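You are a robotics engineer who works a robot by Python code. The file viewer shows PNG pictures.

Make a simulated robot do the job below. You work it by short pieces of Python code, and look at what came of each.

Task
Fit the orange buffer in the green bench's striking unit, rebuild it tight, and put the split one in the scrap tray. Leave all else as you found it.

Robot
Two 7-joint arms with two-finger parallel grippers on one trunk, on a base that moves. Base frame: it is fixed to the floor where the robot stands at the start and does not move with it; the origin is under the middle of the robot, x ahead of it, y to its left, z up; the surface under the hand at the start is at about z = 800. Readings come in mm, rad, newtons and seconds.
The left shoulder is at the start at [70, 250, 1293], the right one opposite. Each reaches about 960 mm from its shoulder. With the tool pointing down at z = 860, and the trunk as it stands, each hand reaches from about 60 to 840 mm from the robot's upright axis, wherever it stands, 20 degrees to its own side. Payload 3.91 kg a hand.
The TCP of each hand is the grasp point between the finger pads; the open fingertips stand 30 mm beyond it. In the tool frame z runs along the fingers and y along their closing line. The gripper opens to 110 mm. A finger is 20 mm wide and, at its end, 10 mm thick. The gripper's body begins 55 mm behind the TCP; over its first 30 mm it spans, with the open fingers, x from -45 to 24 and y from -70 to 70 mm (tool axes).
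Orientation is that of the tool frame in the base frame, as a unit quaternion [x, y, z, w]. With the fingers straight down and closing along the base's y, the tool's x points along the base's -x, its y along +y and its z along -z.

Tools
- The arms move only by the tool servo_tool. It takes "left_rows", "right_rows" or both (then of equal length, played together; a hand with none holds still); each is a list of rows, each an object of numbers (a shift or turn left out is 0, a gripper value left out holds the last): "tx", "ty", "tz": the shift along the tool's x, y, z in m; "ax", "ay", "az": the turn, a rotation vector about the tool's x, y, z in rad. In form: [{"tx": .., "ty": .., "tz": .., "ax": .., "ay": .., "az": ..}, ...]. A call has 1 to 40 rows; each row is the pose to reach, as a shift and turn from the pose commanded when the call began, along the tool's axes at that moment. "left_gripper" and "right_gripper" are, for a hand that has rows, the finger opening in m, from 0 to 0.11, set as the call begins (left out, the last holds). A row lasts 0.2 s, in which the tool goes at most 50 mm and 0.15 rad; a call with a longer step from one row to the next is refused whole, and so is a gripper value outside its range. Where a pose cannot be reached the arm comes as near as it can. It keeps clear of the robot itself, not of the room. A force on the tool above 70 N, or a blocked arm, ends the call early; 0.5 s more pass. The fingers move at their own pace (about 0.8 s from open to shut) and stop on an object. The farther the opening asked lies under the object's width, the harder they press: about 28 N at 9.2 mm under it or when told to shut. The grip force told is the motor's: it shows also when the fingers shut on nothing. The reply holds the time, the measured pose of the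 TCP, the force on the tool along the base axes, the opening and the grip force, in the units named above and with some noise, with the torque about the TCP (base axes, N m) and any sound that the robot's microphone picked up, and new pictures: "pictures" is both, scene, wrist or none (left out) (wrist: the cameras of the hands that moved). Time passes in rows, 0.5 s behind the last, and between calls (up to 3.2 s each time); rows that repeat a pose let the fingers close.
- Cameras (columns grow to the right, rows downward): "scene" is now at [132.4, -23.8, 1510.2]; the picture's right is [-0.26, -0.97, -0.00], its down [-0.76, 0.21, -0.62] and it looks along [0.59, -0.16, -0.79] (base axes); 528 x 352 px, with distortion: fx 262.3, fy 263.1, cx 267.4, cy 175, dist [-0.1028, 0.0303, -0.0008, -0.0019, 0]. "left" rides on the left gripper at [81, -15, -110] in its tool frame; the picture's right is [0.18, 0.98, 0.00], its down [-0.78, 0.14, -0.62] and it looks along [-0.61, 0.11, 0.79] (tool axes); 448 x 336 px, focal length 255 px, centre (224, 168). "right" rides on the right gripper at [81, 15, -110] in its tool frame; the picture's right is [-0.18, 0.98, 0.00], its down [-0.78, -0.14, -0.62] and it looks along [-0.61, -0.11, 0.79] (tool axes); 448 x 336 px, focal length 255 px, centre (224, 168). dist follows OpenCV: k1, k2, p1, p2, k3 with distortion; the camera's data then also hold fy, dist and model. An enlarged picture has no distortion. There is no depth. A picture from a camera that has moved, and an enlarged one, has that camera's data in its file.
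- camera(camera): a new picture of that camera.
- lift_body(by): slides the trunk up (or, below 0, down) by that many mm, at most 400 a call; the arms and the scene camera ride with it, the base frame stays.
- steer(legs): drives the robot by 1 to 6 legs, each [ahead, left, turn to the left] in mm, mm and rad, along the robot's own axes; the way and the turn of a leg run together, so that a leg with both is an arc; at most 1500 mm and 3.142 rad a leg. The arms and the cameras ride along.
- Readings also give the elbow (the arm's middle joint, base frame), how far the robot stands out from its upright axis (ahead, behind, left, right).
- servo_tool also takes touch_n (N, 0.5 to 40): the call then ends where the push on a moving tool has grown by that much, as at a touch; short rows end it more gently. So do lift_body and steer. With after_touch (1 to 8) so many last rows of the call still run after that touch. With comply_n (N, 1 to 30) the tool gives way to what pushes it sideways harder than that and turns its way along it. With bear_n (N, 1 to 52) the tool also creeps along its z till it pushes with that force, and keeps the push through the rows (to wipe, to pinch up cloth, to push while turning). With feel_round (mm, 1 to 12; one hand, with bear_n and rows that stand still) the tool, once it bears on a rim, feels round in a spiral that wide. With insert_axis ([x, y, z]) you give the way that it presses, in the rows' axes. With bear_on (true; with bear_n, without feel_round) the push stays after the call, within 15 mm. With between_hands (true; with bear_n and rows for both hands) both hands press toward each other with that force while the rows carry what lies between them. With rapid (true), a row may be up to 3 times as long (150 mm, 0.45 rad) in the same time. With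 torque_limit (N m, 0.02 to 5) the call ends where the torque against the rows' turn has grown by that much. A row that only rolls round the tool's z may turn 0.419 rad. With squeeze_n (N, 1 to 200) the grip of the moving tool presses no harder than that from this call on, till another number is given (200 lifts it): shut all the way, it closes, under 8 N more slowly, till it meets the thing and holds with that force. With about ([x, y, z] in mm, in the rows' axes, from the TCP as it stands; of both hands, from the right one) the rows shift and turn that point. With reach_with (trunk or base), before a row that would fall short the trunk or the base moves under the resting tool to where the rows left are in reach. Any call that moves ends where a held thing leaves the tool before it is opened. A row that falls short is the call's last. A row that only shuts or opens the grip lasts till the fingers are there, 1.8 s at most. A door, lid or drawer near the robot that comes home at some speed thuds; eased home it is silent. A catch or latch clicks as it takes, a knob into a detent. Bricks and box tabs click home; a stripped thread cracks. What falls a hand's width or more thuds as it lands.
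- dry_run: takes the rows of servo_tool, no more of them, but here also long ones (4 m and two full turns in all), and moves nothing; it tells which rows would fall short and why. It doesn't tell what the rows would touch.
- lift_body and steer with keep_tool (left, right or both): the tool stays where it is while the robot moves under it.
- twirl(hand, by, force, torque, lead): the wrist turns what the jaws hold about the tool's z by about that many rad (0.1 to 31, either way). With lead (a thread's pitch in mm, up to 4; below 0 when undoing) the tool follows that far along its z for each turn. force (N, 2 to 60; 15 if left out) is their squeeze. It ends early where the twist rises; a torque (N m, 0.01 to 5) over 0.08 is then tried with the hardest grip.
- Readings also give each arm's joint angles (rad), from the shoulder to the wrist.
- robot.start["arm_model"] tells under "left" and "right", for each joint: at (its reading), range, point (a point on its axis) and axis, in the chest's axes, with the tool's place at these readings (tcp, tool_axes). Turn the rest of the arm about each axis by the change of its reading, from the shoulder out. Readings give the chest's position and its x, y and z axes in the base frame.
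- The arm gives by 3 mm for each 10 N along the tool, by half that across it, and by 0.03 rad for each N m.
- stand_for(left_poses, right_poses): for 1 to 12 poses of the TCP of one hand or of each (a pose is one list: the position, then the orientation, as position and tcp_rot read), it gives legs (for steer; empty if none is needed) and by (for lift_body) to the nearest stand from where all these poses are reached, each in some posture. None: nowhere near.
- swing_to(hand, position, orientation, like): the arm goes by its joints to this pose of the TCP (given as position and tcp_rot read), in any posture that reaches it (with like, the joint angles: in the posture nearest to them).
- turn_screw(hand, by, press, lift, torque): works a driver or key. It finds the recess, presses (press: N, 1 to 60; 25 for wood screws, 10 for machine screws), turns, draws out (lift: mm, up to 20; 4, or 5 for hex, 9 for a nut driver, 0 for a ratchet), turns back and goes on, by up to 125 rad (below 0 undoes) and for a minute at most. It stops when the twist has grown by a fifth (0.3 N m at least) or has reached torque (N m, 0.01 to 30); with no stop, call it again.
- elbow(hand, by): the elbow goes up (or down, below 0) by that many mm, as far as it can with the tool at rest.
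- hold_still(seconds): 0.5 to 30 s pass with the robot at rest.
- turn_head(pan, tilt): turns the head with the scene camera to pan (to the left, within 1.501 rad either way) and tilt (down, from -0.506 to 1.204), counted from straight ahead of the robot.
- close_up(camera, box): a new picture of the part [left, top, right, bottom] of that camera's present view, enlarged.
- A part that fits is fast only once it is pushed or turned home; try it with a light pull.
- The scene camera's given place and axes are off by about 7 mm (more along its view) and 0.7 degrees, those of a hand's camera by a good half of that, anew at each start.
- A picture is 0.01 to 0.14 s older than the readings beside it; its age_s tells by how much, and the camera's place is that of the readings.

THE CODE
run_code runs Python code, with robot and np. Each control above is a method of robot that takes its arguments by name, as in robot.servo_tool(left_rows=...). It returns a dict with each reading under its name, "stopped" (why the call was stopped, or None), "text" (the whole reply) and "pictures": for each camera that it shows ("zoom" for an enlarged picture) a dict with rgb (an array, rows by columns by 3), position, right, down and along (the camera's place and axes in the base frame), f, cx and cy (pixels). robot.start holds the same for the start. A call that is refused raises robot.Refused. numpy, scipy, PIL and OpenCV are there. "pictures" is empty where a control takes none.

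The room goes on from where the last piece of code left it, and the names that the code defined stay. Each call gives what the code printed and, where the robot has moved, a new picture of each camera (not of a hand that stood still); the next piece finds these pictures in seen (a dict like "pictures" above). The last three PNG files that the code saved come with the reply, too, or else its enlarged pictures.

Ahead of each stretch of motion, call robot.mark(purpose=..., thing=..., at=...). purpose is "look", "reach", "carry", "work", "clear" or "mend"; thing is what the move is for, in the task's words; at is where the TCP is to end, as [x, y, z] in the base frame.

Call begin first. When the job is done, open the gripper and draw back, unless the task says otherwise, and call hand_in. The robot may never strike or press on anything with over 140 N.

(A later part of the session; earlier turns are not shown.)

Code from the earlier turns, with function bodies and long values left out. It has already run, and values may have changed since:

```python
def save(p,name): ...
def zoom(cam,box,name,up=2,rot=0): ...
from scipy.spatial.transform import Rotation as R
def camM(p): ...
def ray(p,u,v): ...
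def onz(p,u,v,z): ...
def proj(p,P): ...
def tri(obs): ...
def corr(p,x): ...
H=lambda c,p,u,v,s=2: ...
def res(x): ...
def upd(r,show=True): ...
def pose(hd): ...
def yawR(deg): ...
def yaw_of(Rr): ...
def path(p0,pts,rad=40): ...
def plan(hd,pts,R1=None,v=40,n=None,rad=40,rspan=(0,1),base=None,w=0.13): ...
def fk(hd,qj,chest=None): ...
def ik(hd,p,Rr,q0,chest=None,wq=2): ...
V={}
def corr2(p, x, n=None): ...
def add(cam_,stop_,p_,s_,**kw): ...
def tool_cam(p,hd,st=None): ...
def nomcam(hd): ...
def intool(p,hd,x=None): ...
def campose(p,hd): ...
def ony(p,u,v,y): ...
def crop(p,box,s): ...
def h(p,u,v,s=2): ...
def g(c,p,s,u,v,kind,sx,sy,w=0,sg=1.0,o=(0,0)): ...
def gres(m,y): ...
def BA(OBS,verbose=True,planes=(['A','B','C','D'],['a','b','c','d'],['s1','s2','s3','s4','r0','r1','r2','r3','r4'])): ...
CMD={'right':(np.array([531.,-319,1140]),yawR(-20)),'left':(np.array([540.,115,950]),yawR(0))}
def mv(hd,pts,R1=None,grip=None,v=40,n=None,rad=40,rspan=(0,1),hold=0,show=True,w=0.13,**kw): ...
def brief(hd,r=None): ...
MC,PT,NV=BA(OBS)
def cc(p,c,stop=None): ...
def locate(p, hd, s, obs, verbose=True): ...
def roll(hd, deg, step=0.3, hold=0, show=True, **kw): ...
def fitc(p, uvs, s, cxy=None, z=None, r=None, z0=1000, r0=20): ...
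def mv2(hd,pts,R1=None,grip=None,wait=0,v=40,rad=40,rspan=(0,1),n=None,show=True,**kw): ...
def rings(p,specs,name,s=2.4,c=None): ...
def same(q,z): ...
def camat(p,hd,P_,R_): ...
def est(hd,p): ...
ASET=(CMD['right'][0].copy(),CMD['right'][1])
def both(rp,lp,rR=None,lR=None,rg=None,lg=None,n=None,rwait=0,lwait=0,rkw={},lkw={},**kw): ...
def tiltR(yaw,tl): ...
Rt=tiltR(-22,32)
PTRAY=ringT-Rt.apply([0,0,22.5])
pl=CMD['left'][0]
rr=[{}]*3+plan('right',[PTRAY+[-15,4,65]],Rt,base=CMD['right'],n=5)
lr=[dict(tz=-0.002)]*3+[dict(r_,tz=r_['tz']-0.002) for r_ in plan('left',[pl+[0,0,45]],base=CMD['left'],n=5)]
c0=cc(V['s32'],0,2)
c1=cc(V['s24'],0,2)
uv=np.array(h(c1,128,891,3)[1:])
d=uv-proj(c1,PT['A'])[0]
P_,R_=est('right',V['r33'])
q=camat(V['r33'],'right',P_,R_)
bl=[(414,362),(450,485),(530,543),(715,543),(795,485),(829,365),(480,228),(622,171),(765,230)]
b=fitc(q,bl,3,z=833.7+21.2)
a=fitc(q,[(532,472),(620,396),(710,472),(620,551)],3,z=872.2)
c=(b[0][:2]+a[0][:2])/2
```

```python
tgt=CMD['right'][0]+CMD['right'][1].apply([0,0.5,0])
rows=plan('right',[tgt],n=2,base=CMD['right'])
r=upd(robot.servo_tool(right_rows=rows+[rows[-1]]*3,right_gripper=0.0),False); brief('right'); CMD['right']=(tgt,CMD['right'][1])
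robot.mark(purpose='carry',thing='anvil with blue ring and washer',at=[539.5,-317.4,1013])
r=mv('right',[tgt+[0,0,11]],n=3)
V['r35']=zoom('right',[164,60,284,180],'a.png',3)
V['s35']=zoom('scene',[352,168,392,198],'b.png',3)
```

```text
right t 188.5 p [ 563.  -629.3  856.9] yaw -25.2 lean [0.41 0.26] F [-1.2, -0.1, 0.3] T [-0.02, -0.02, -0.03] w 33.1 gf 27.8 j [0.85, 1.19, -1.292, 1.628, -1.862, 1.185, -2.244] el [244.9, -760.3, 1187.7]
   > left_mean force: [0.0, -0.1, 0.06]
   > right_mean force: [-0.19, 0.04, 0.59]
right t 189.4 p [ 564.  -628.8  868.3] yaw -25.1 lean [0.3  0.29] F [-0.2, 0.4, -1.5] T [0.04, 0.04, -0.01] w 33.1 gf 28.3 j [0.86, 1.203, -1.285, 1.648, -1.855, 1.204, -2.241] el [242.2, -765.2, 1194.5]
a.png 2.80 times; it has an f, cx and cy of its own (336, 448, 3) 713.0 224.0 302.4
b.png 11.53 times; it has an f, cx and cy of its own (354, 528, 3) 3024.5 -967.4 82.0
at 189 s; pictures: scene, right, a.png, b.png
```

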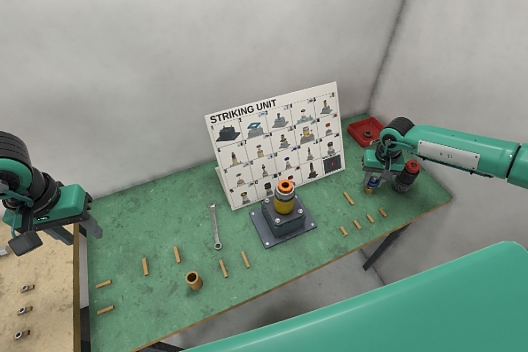

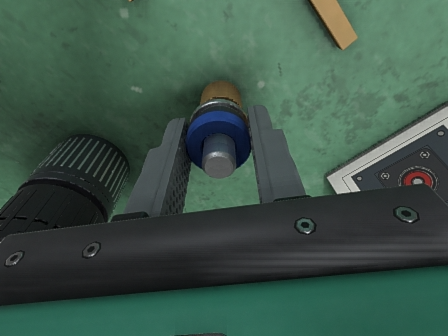

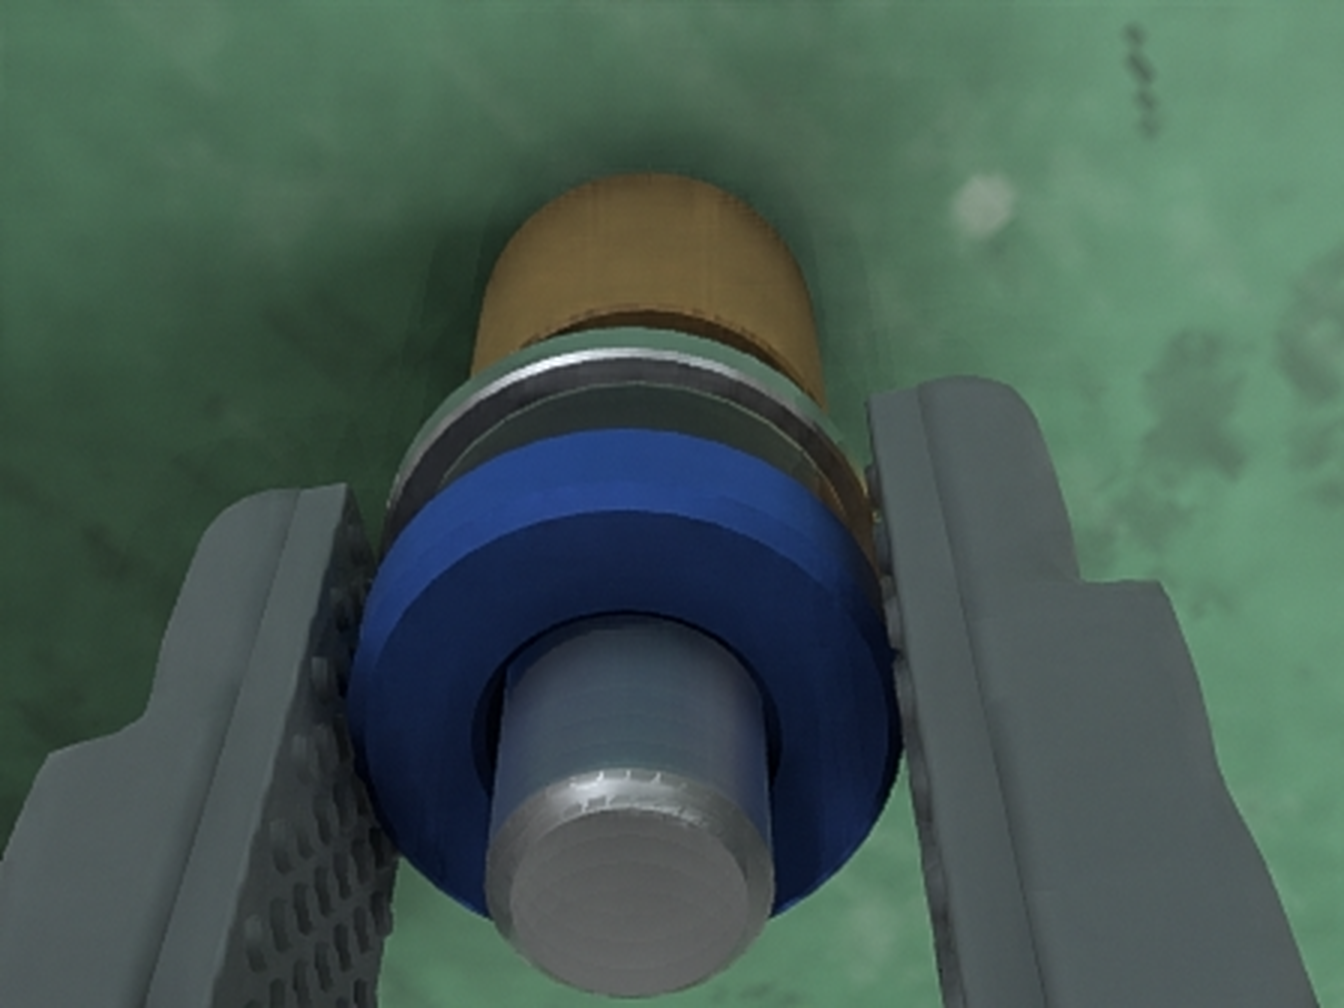

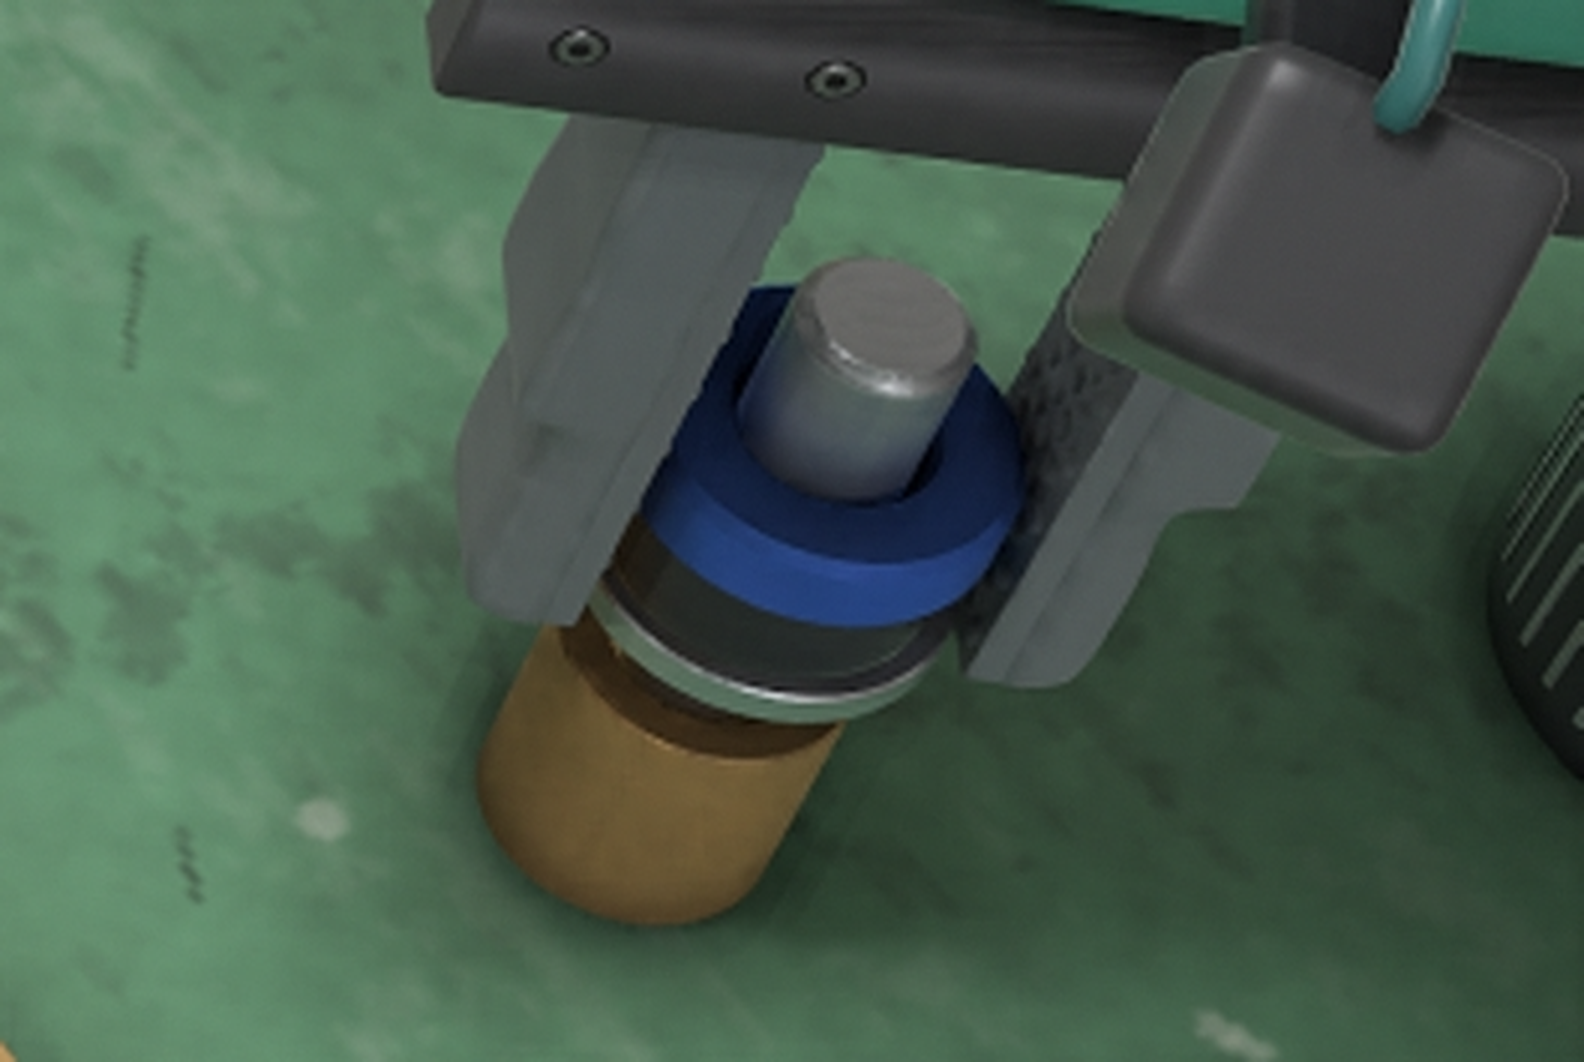

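```python
r=mv('right',[(*CMD['right'][0][:2],975),(555,-510,1075),(539.5,-317.6,1085),(539.5,-317.6,1046)],yawR(-25),v=30,rad=[45,80,25])
V['r36']=zoom('right',[130,0,320,142],'a.png',2.4)
V['s36']=zoom('scene',[264,163,308,205],'b.png',3)
V['r36b']=robot.close_up(camera='right',box=[164,60,284,180])['pictures']['zoom']
```

```text
right t 194.1 p [ 541.9 -318.  1046.1] yaw -25.3 lean [-0.17  0.27] F [0.0, 0.6, -1.6] T [0.02, 0.02, -0.04] w 33.1 gf 28.1 j [1.166, 0.75, -1.251, 2.053, -1.815, 1.73, -1.464] el [396.8, -658.2, 1182.9]
a.png 2.36 times; it has an f, cx and cy of its own (336, 448, 3) 600.4 221.6 396.1
b.png 8.41 times; it has an f, cx and cy of its own (354, 528, 3) 2206.0 106.7 101.0
at 194 s; pictures: scene, right, a.png, b.png
```

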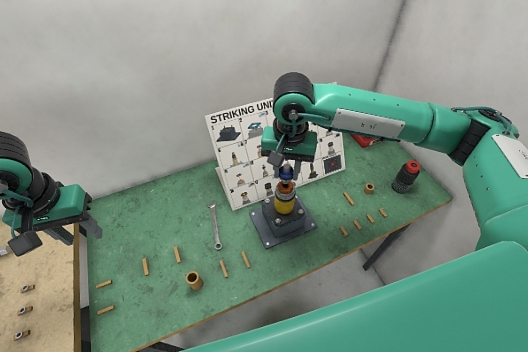

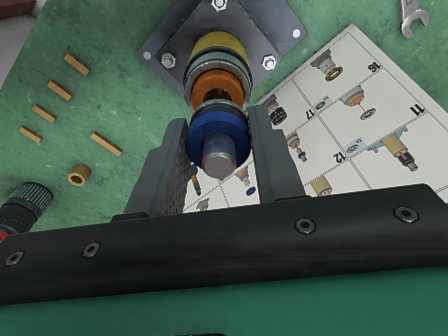

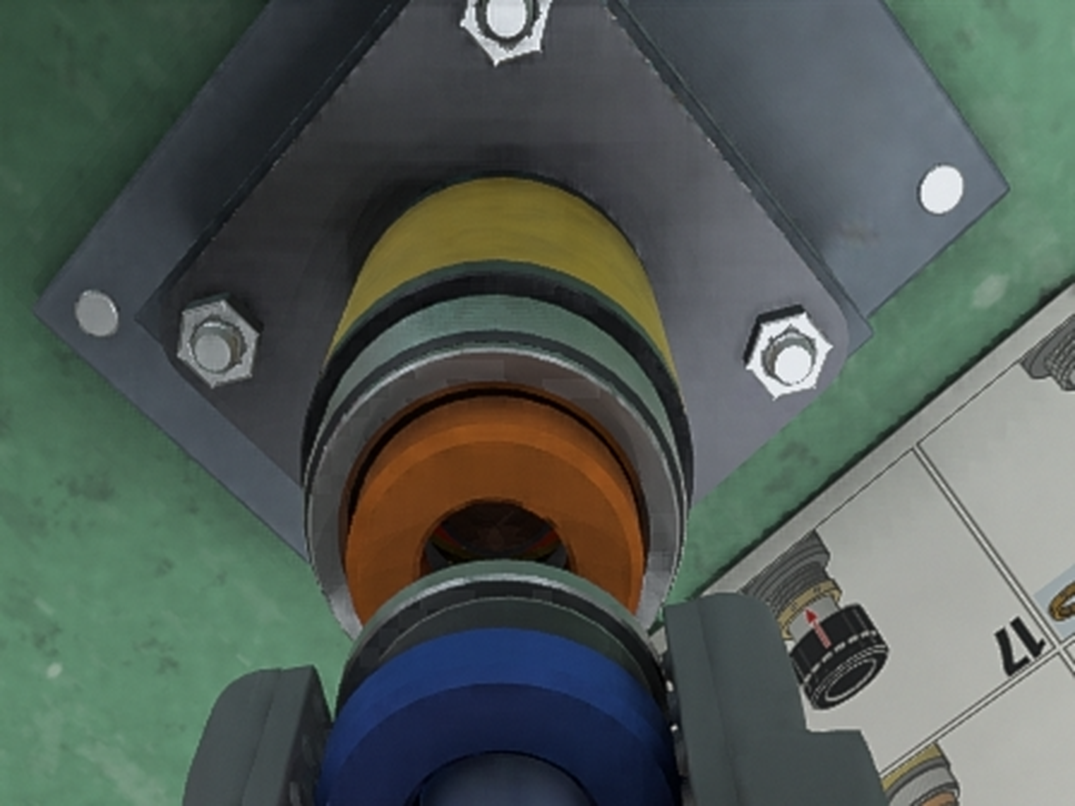

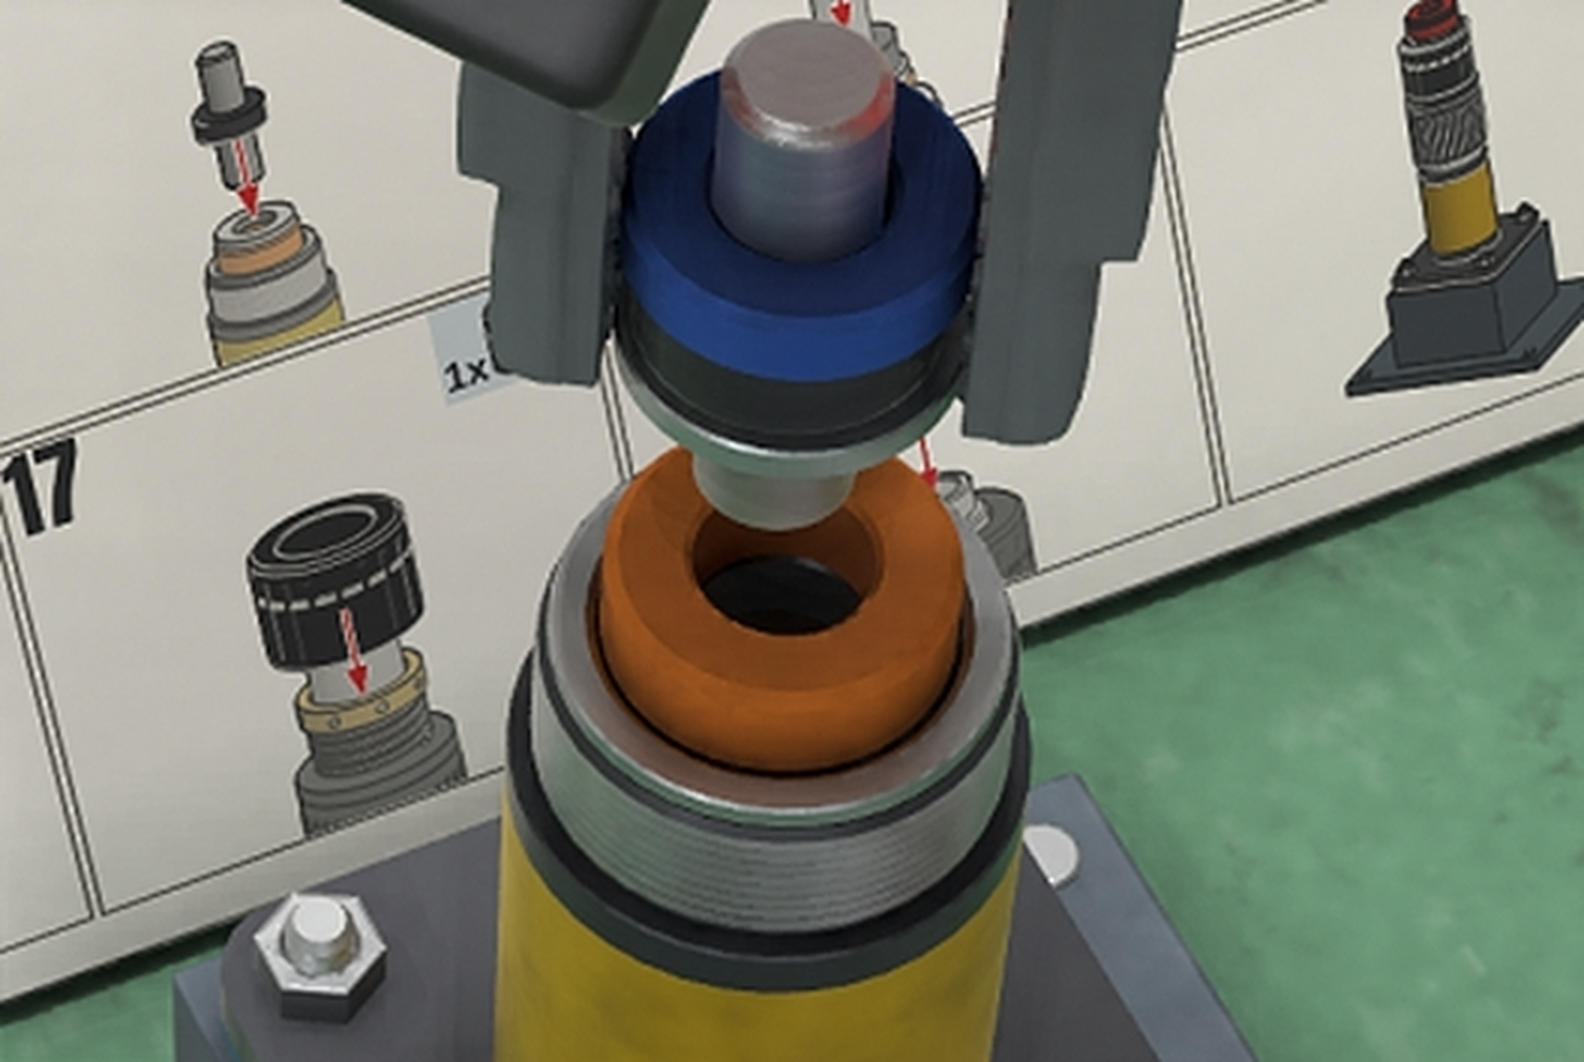

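```python
p_,R_,q=locate(V['r36'],'right',2.4,dict(C=(212,353),A=(792,365),B=(505,14),c=(97,312),a=(941,189)))
q2=same(q,V['r36b']); a=fitc(q2,[(512,903),(630,809),(748,903),(630,992)],3,z=p_[2]+14.6)[0]; print('anvil top',a,R_.inv().apply(a[:3]-p_))
c0=cc(V['s36'],0,2); uv=np.array(h(c0,320,918,3)[1:]); d=uv-proj(c0,PT['A'])[0]; c0['cx']+=d[0]; c0['cy']+=d[1]
print('hole',fitc(c0,[(693,555),(720,612),(790,635),(855,613),(884,562)],3,z=988.3))
print('anvil top scene',fitc(c0,[(735,72),(808,24),(881,78),(808,123)],3,z=p_[2]+14.6))
print('pin end',fitc(c0,[(692,470),(715,510),(772,531),(830,513),(855,480)],3,z=p_[2]-24-19.2,r=8))
print('buffer (hand)',fitc(q,[(372,530),(410,468),(495,441),(580,470),(622,535)],2.4,z=988.7,r=16.3))
```

```text
TCP [ 541.97 -316.59 1046.95] lean [-0.21  0.23] cost 10.2 vs cmd [2.47 1.01 0.95]
anvil top [ 541.32 -315.5  1061.55    6.27] [  1.12   0.74 -14.59]
hole (array([ 539.45, -317.95,  988.3 ,    9.44]), 0.37)
anvil top scene (array([ 540.46, -316.13, 1061.55,    6.34]), 1.11)
pin end (array([ 539.91, -315.79, 1003.75,    8.  ]), 0.24)
buffer (hand) (array([ 540.22, -317.12,  988.7 ,   16.3 ]), 1.2)
at 194 s; pictures: none, as the robot has not moved
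```

```python
CMD['right']=(p_.copy(),CMD['right'][1]); c=p_[:2]+[-0.9,-1.95]
r=mv('right',[(*c,1042),(*c,1037)],n=3,rad=2)
r=mv('right',[(*c,1010.5)],n=10,touch_n=4)
V['r37']=zoom('right',[130,0,320,142],'a.png',2.4)
V['s37']=zoom('scene',[266,174,306,204],'b.png',3)
```

```text
right t 195.0 p [ 539.5 -318.9 1035.8] yaw -25.3 lean [-0.17  0.27] F [0.2, -0.1, -1.0] T [-0.03, -0.02, 0.01] w 33.1 gf 27.9 j [1.15, 0.757, -1.26, 2.054, -1.833, 1.714, -1.471] el [394.3, -660.1, 1176.9]
STOPPED stopped in row 10 (right hand): the force on the tool changed by as much as was asked; the commanded pose now lies on the row's line, as far along as the tool got
right t 197.5 p [ 539.8 -319.9 1014.3] yaw -25.3 lean [-0.17  0.27] F [0.6, 0.3, -0.7] T [0.02, -0.02, 0.0] w 33.1 gf 27.9 j [1.117, 0.757, -1.283, 2.04, -1.874, 1.679, -1.484] el [391.6, -662.4, 1171.4]
   > stopped in row 10 (right hand): the force on the tool changed by as much as was asked; the commanded pose now lies on the row's line, as far along as the tool got
a.png 2.36 times; it has an f, cx and cy of its own (336, 448, 3) 600.4 221.6 396.1
b.png 11.80 times; it has an f, cx and cy of its own (354, 528, 3) 3096.3 43.2 11.5
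at 198 s; pictures: scene, right, a.png, b.png
```

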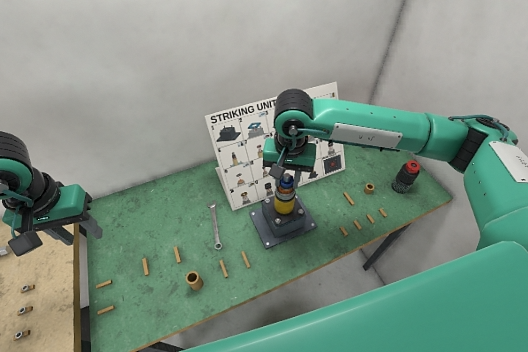

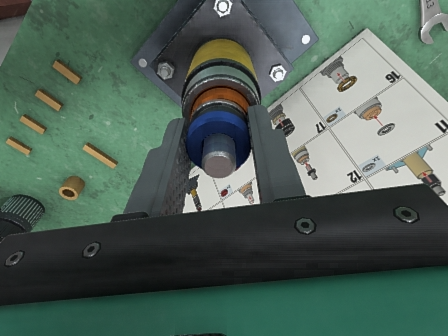

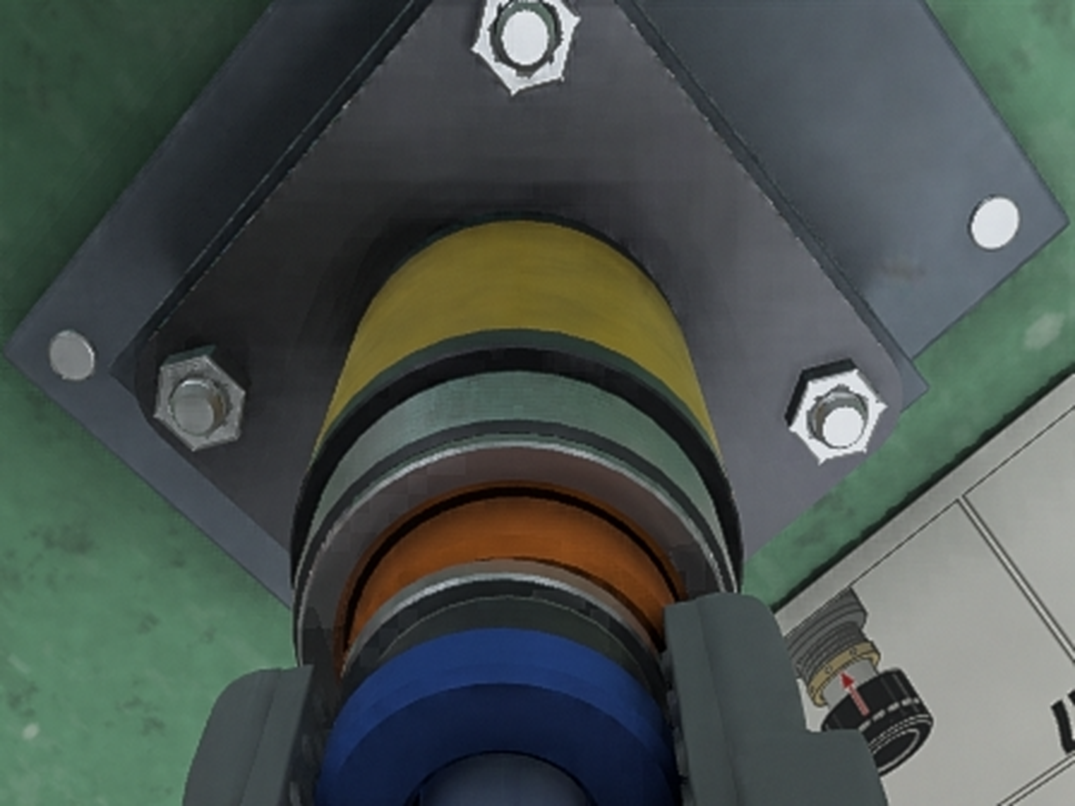

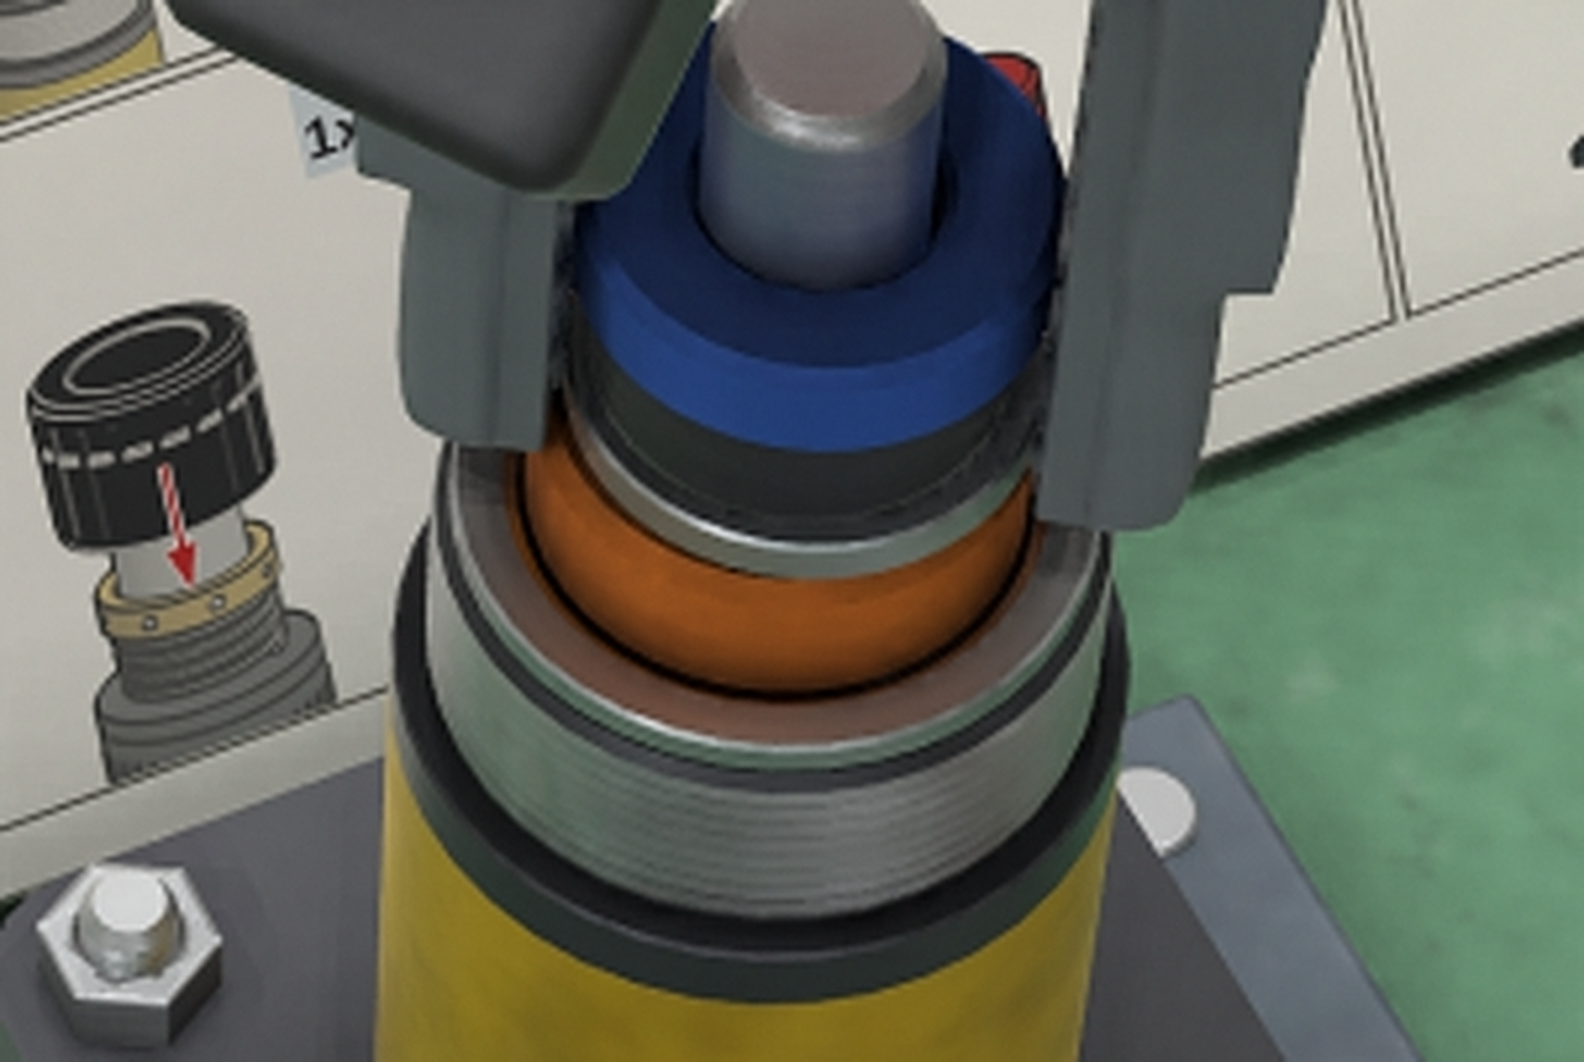

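```python
p_,R_,q=locate(V['r37'],'right',2.4,dict(C=(192,412),A=(843,427),B=(525,37),c=(72,355),a=(996,222)))
w=p_+R_.apply([0.7,0.25,24]); print('washer centre',w)
d=np.array([539.4,-317.4])-w[:2]; print(d)
CMD['right']=(p_.copy(),yawR(-25))
r=mv('right',[p_+[d[0],d[1],-0.2]],n=2)
V['s38']=zoom('scene',[266,174,306,204],'c.png',3)
robot.mark(purpose='clear',thing='anvil with blue ring and washer',at=list(CMD['right'][0]+[0,0,60]))
r=mv2('right',[CMD['right'][0]+[0,0,60]],grip=48,wait=3,v=20)
V['r39']=zoom('right',[164,30,284,150],'a.png',3)
V['s39']=zoom('scene',[264,170,308,206],'b.png',3)
```

```text
TCP [ 540.21 -319.17 1013.56] lean [-0.16  0.27] cost 7.0 vs cmd [ 0.41  0.73 -0.74]
washer centre [ 539.62 -318.53  989.56]
[-0.22  1.13]
right t 198.2 p [ 539.9 -319.4 1014.3] yaw -25.3 lean [-0.06  0.25] F [-0.4, 0.1, 0.5] T [-0.03, -0.01, -0.03] w 33.1 gf 28.1 j [1.119, 0.756, -1.283, 2.039, -1.874, 1.681, -1.482] el [387.9, -660.0, 1165.9]
c.png 11.80 times; it has an f, cx and cy of its own (354, 528, 3) 3096.3 43.2 11.5
right t 201.0 p [ 539.5 -318.2 1072.6] yaw -25.3 lean [-0.17  0.27] F [-0.3, -0.2, -0.2] T [-0.01, 0.03, -0.02] w 48.1 gf 0.0 j [1.204, 0.752, -1.223, 2.066, -1.763, 1.77, -1.452] el [403.1, -657.5, 1192.8]
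a.png 2.80 times; it has an f, cx and cy of its own (336, 448, 3) 713.0 224.0 386.4
b.png 9.82 times; it has an f, cx and cy of its own (354, 528, 3) 2576.4 80.3 48.8
at 201 s; pictures: scene, right, c.png, a.png, b.png
```

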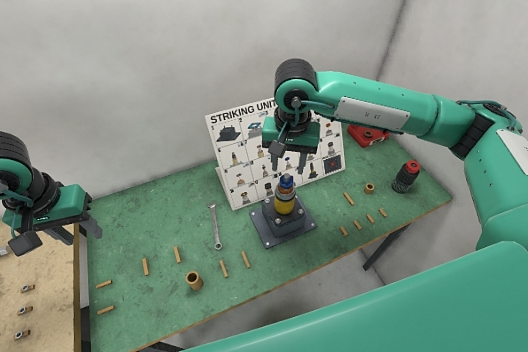

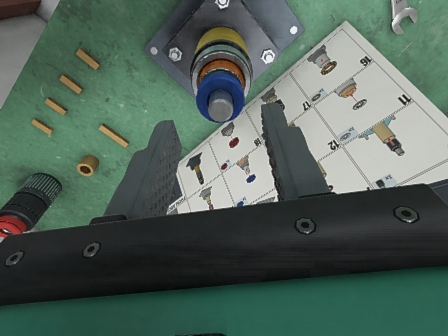

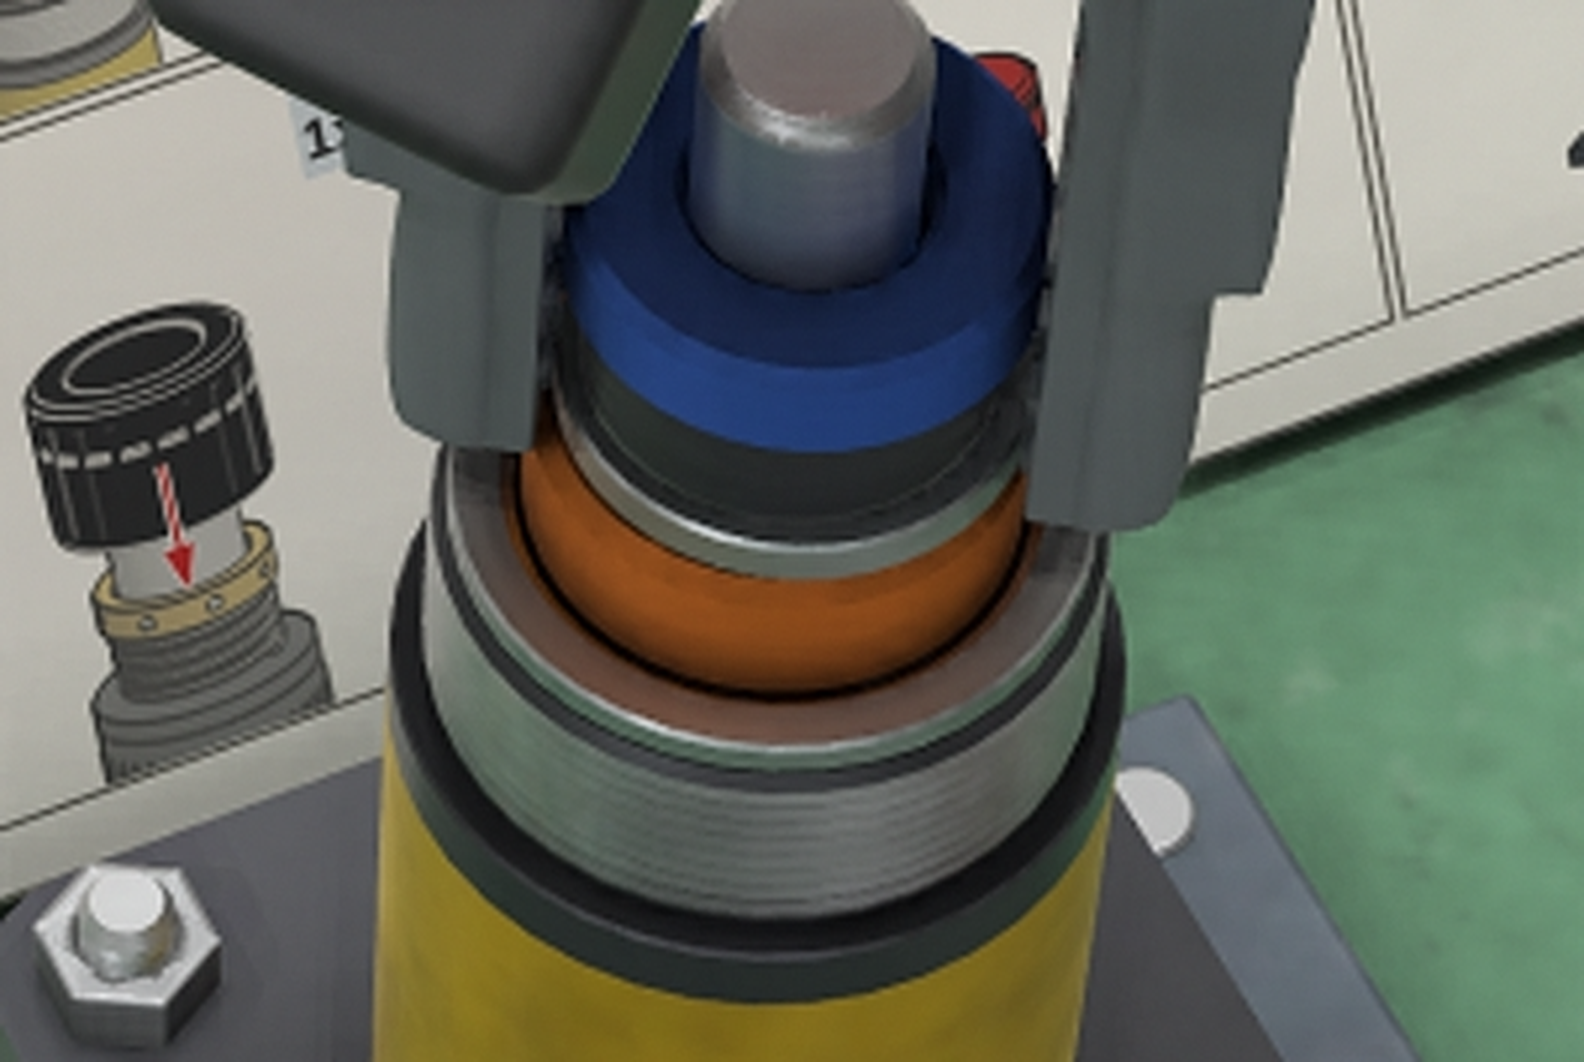

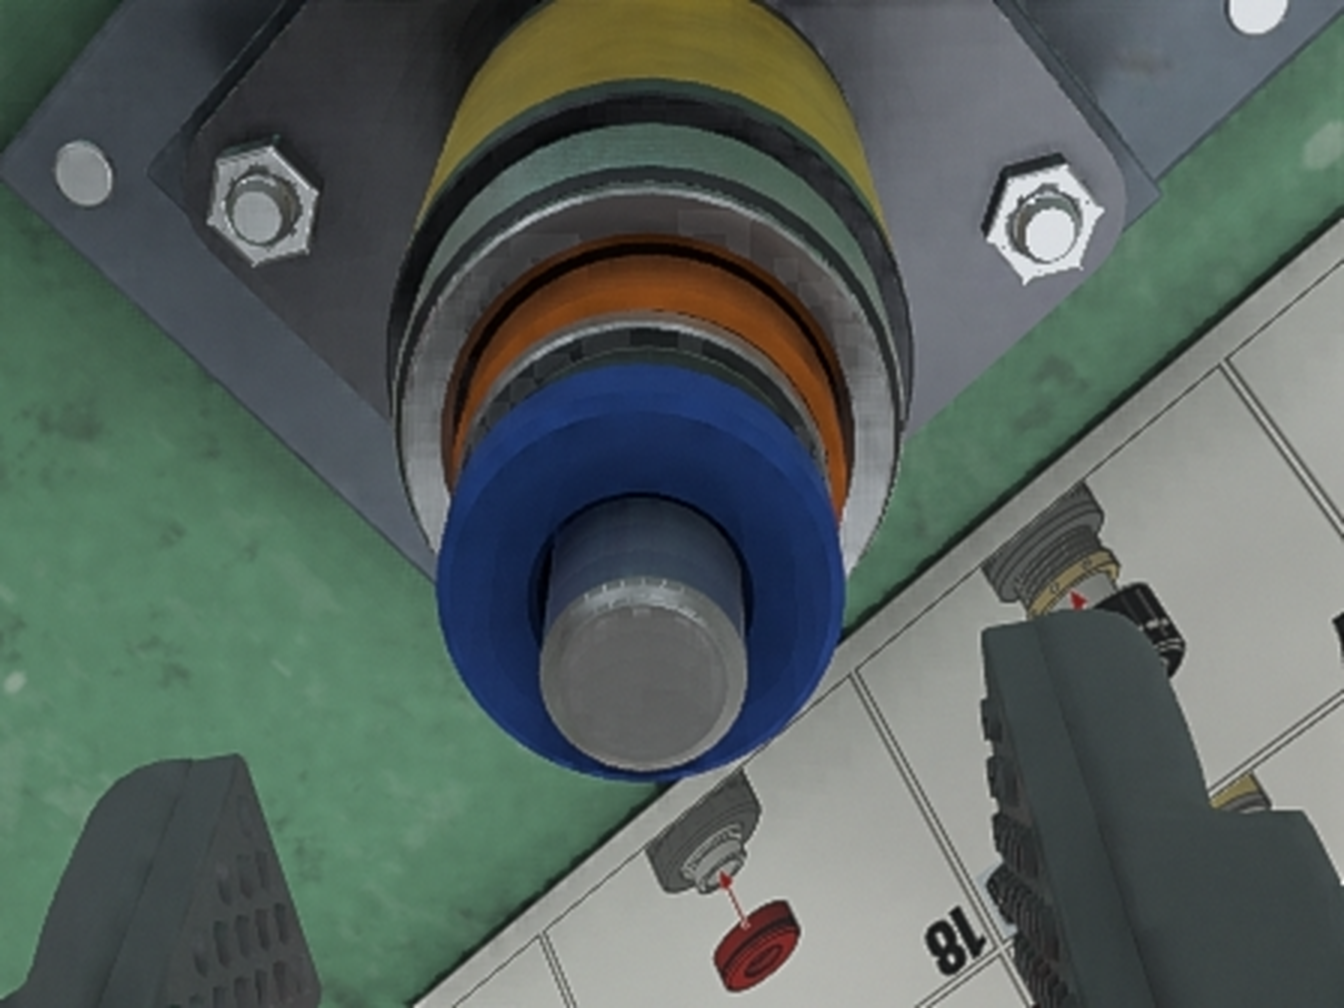

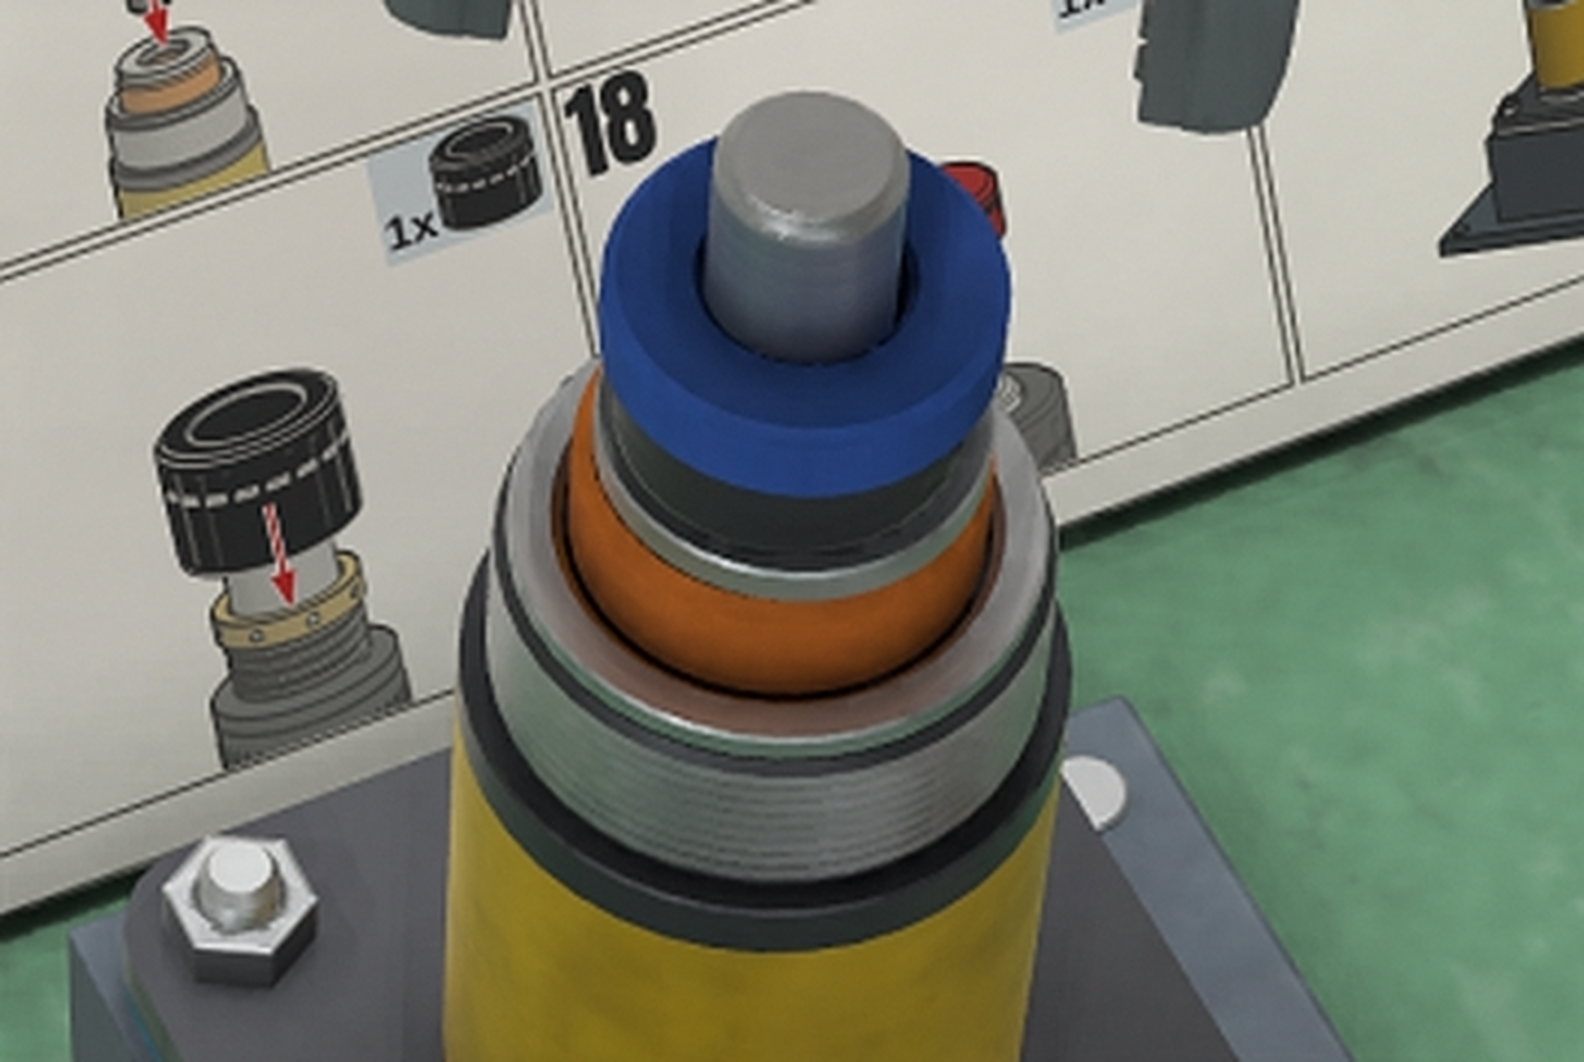

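```python
p_,R_,q=locate(V['r39'],'right',3,dict(C=(255,216),A=(1050,236),c=(84,173),a=(1257,4)))
c0=cc(V['s39'],0,2); uv=np.array(h(c0,240,868,3)[1:]); d=uv-proj(c0,PT['A'])[0]; c0['cx']+=d[0]; c0['cy']+=d[1]
print('now',tri([h(q,643,686,3),h(c0,812,155,3)]))
p0,R0,q0=locate(V['r16'],'right',3,dict(C=(255,227),A=(1052,251),c=(80,173),a=(1262,14)),False)
c1=cc(V['s14'],0,2); uv=np.array(h(c1,226,848,3)[1:]); d=uv-proj(c1,PT['A'])[0]; c1['cx']+=d[0]; c1['cy']+=d[1]
print('before',tri([h(q0,645,711,3),h(c1,795,142,3)]))
print('now w',fitc(q,[(478,420),(540,345),(645,310),(760,350),(815,430)],3,z=988.7,r=17),fitc(c0,[(595,440),(650,545),(800,600),(910,570),(988,480)],3,z=988.7,r=17))
print('before w',fitc(q0,[(478,430),(540,358),(655,322),(770,362),(822,432)],3,z=988.7,r=17),fitc(c1,[(572,445),(640,542),(780,588),(890,556),(966,470)],3,z=988.7,r=17))
```

```text
TCP [ 540.05 -318.35 1072.87] lean [-0.24  0.2 ] cost 7.0 vs cmd [ 0.05 -0.31 -0.49]
now (array([ 540.29, -318.09, 1026.89]), [0.2, 0.2])
before (array([ 539.62, -317.92, 1025.98]), [0.1, 0.1])
now w (array([ 540.39, -318.2 ,  988.7 ,   17.  ]), 0.92) (array([ 540.25, -318.85,  988.7 ,   17.  ]), 0.46)
before w (array([ 539.15, -317.21,  988.7 ,   17.  ]), 0.37) (array([ 539.31, -317.81,  988.7 ,   17.  ]), 0.44)
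at 201 s; pictures: none, as the robot has not moved
```

```python
CMD['right']=(p_.copy(),R.concatenate([R_,pose('right')[1]]).mean())
robot.mark(purpose='reach',thing='striking unit nose',at=[546,-744.6,862])
r=mv('right',[(541,-400,1080),(546,-744.6,1045),(546,-744.6,960)],yawR(-30),grip=76,v=42,rad=[40,60])
V['r40']=zoom('right',[140,10,320,145],'a.png',2.4)
```

```text
right t 205.2 p [ 544.8 -744.8  959.8] yaw -30.3 lean [ 0.22 -0.06] F [0.0, 0.1, -0.2] T [-0.02, -0.01, 0.0] w 76.3 gf 0.1 j [0.897, 1.405, -1.169, 1.595, -1.686, 1.306, -2.431] el [186.8, -791.3, 1251.0]
a.png 2.49 times; it has an f, cx and cy of its own (336, 448, 3) 633.8 209.1 393.2
at 205 s; pictures: scene, right, a.png
```

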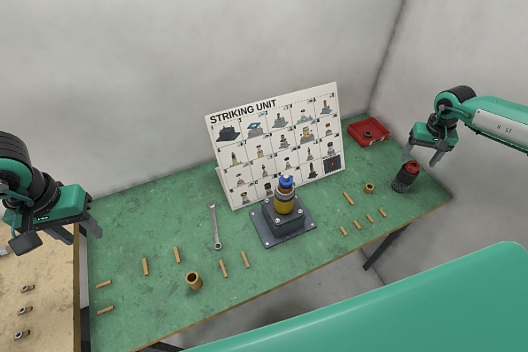

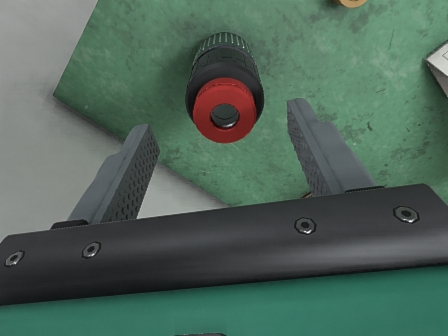

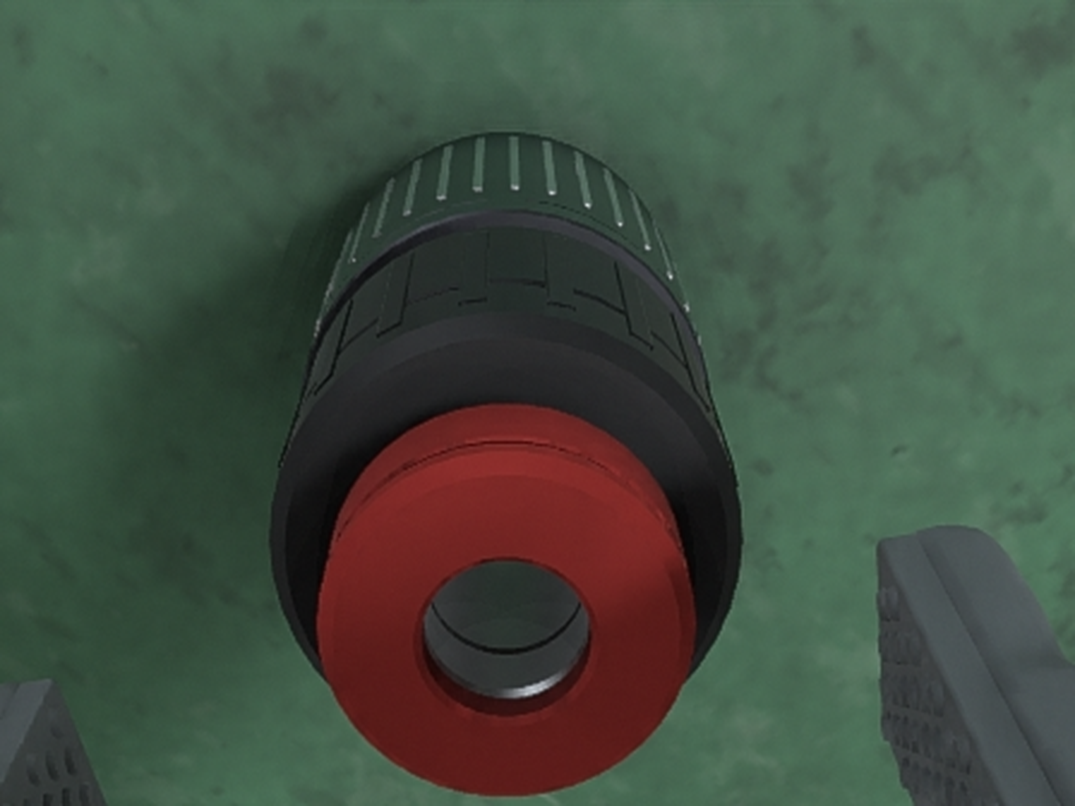

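```python
P_,R_=est('right',V['r40']); q=camat(V['r40'],'right',P_,R_); print(P_)
a=fitc(q,[(415,635),(507,557),(599,637),(507,724)],2.4,z=918.0); b=fitc(q,[(317,632),(350,725),(420,780),(507,797),(595,780),(665,725),(696,635)],2.4,z=916.8)
s=fitc(q,[(271,540),(300,415),(400,335),(507,310),(620,338),(715,420),(742,540)],2.4,z=1061-163.5); print(a,b,s)
# same features when the nose was on the known axis
q3=cc(V['r3b'],2,3); print('ref',fitc(q3,[(383,472),(540,342),(697,475),(540,616)],2.4,z=1081.5),fitc(q3,[(221,460),(270,612),(390,705),(540,732),(690,705),(808,612),(859,462)],2.4,z=1080.3))
```

```text
read [ 544.8 -744.8  959.8] cam [ 545.02 -745.95  960.35] cmd [ 546.  -744.6  960. ] lean [ 0.22 -0.06] [ 0.04 -0.01]
[ 545.27 -745.12  960.05]
(array([ 549.41, -744.29,  918.  ,    9.78]), 0.09) (array([ 549.41, -744.26,  916.8 ,   20.31]), 0.51) (array([ 548.68, -743.72,  897.5 ,   27.56]), 1.04)
ref (array([ 538.7 , -317.63, 1081.5 ,    9.8 ]), 0.49) (array([ 538.65, -317.64, 1080.3 ,   20.21]), 1.13)
at 205 s; pictures: none, as the robot has not moved
```

```python
print('foot',fitc(q,[(512,131),(430,152),(595,155),(372,205),(650,212)],2.4,z=808.3,r=29))
print('knurl top',fitc(q,[(512,210),(420,230),(605,235),(350,283),(668,290)],2.4,z=858.5,r=28.7))
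q3=cc(V['r3'],2,3)
print('ref foot',fitc(q3,[(508,190),(430,208),(585,210),(378,250),(638,252)],2.4,z=971.8,r=29),'ref knurl top',fitc(q3,[(508,283),(420,303),(600,307),(345,355),(672,360)],2.4,z=1022,r=28.7))
V['s40']=zoom('scene',[380,150,440,200],'b.png',3)
c0=cc(V['s40'],0,2); c0['cx']+=-2; c0['cy']+=1+ (proj(c0,[0,0,0])[0][0]*0)
rings(q,[(918,9.8,(549.4,-744.3)),(897.5,27.5,(549.4,-744.3)),(858.5,28.7,(549.4,-744.3)),(808.3,29,(549.4,-744.3))],'a.png',2.4)
```

```text
foot (array([ 549.3, -743.5,  808.3,   29. ]), 1.03)
knurl top (array([ 548.79, -743.71,  858.5 ,   28.7 ]), 0.54)
ref foot (array([ 539.95, -317.45,  971.8 ,   29.  ]), 1.25) ref knurl top (array([ 539.26, -317.65, 1022.  ,   28.7 ]), 0.99)
b.png 6.78 times; it has an f, cx and cy of its own (354, 528, 3) 1777.6 -739.4 176.1
at 205 s; pictures: b.png, a.png
```

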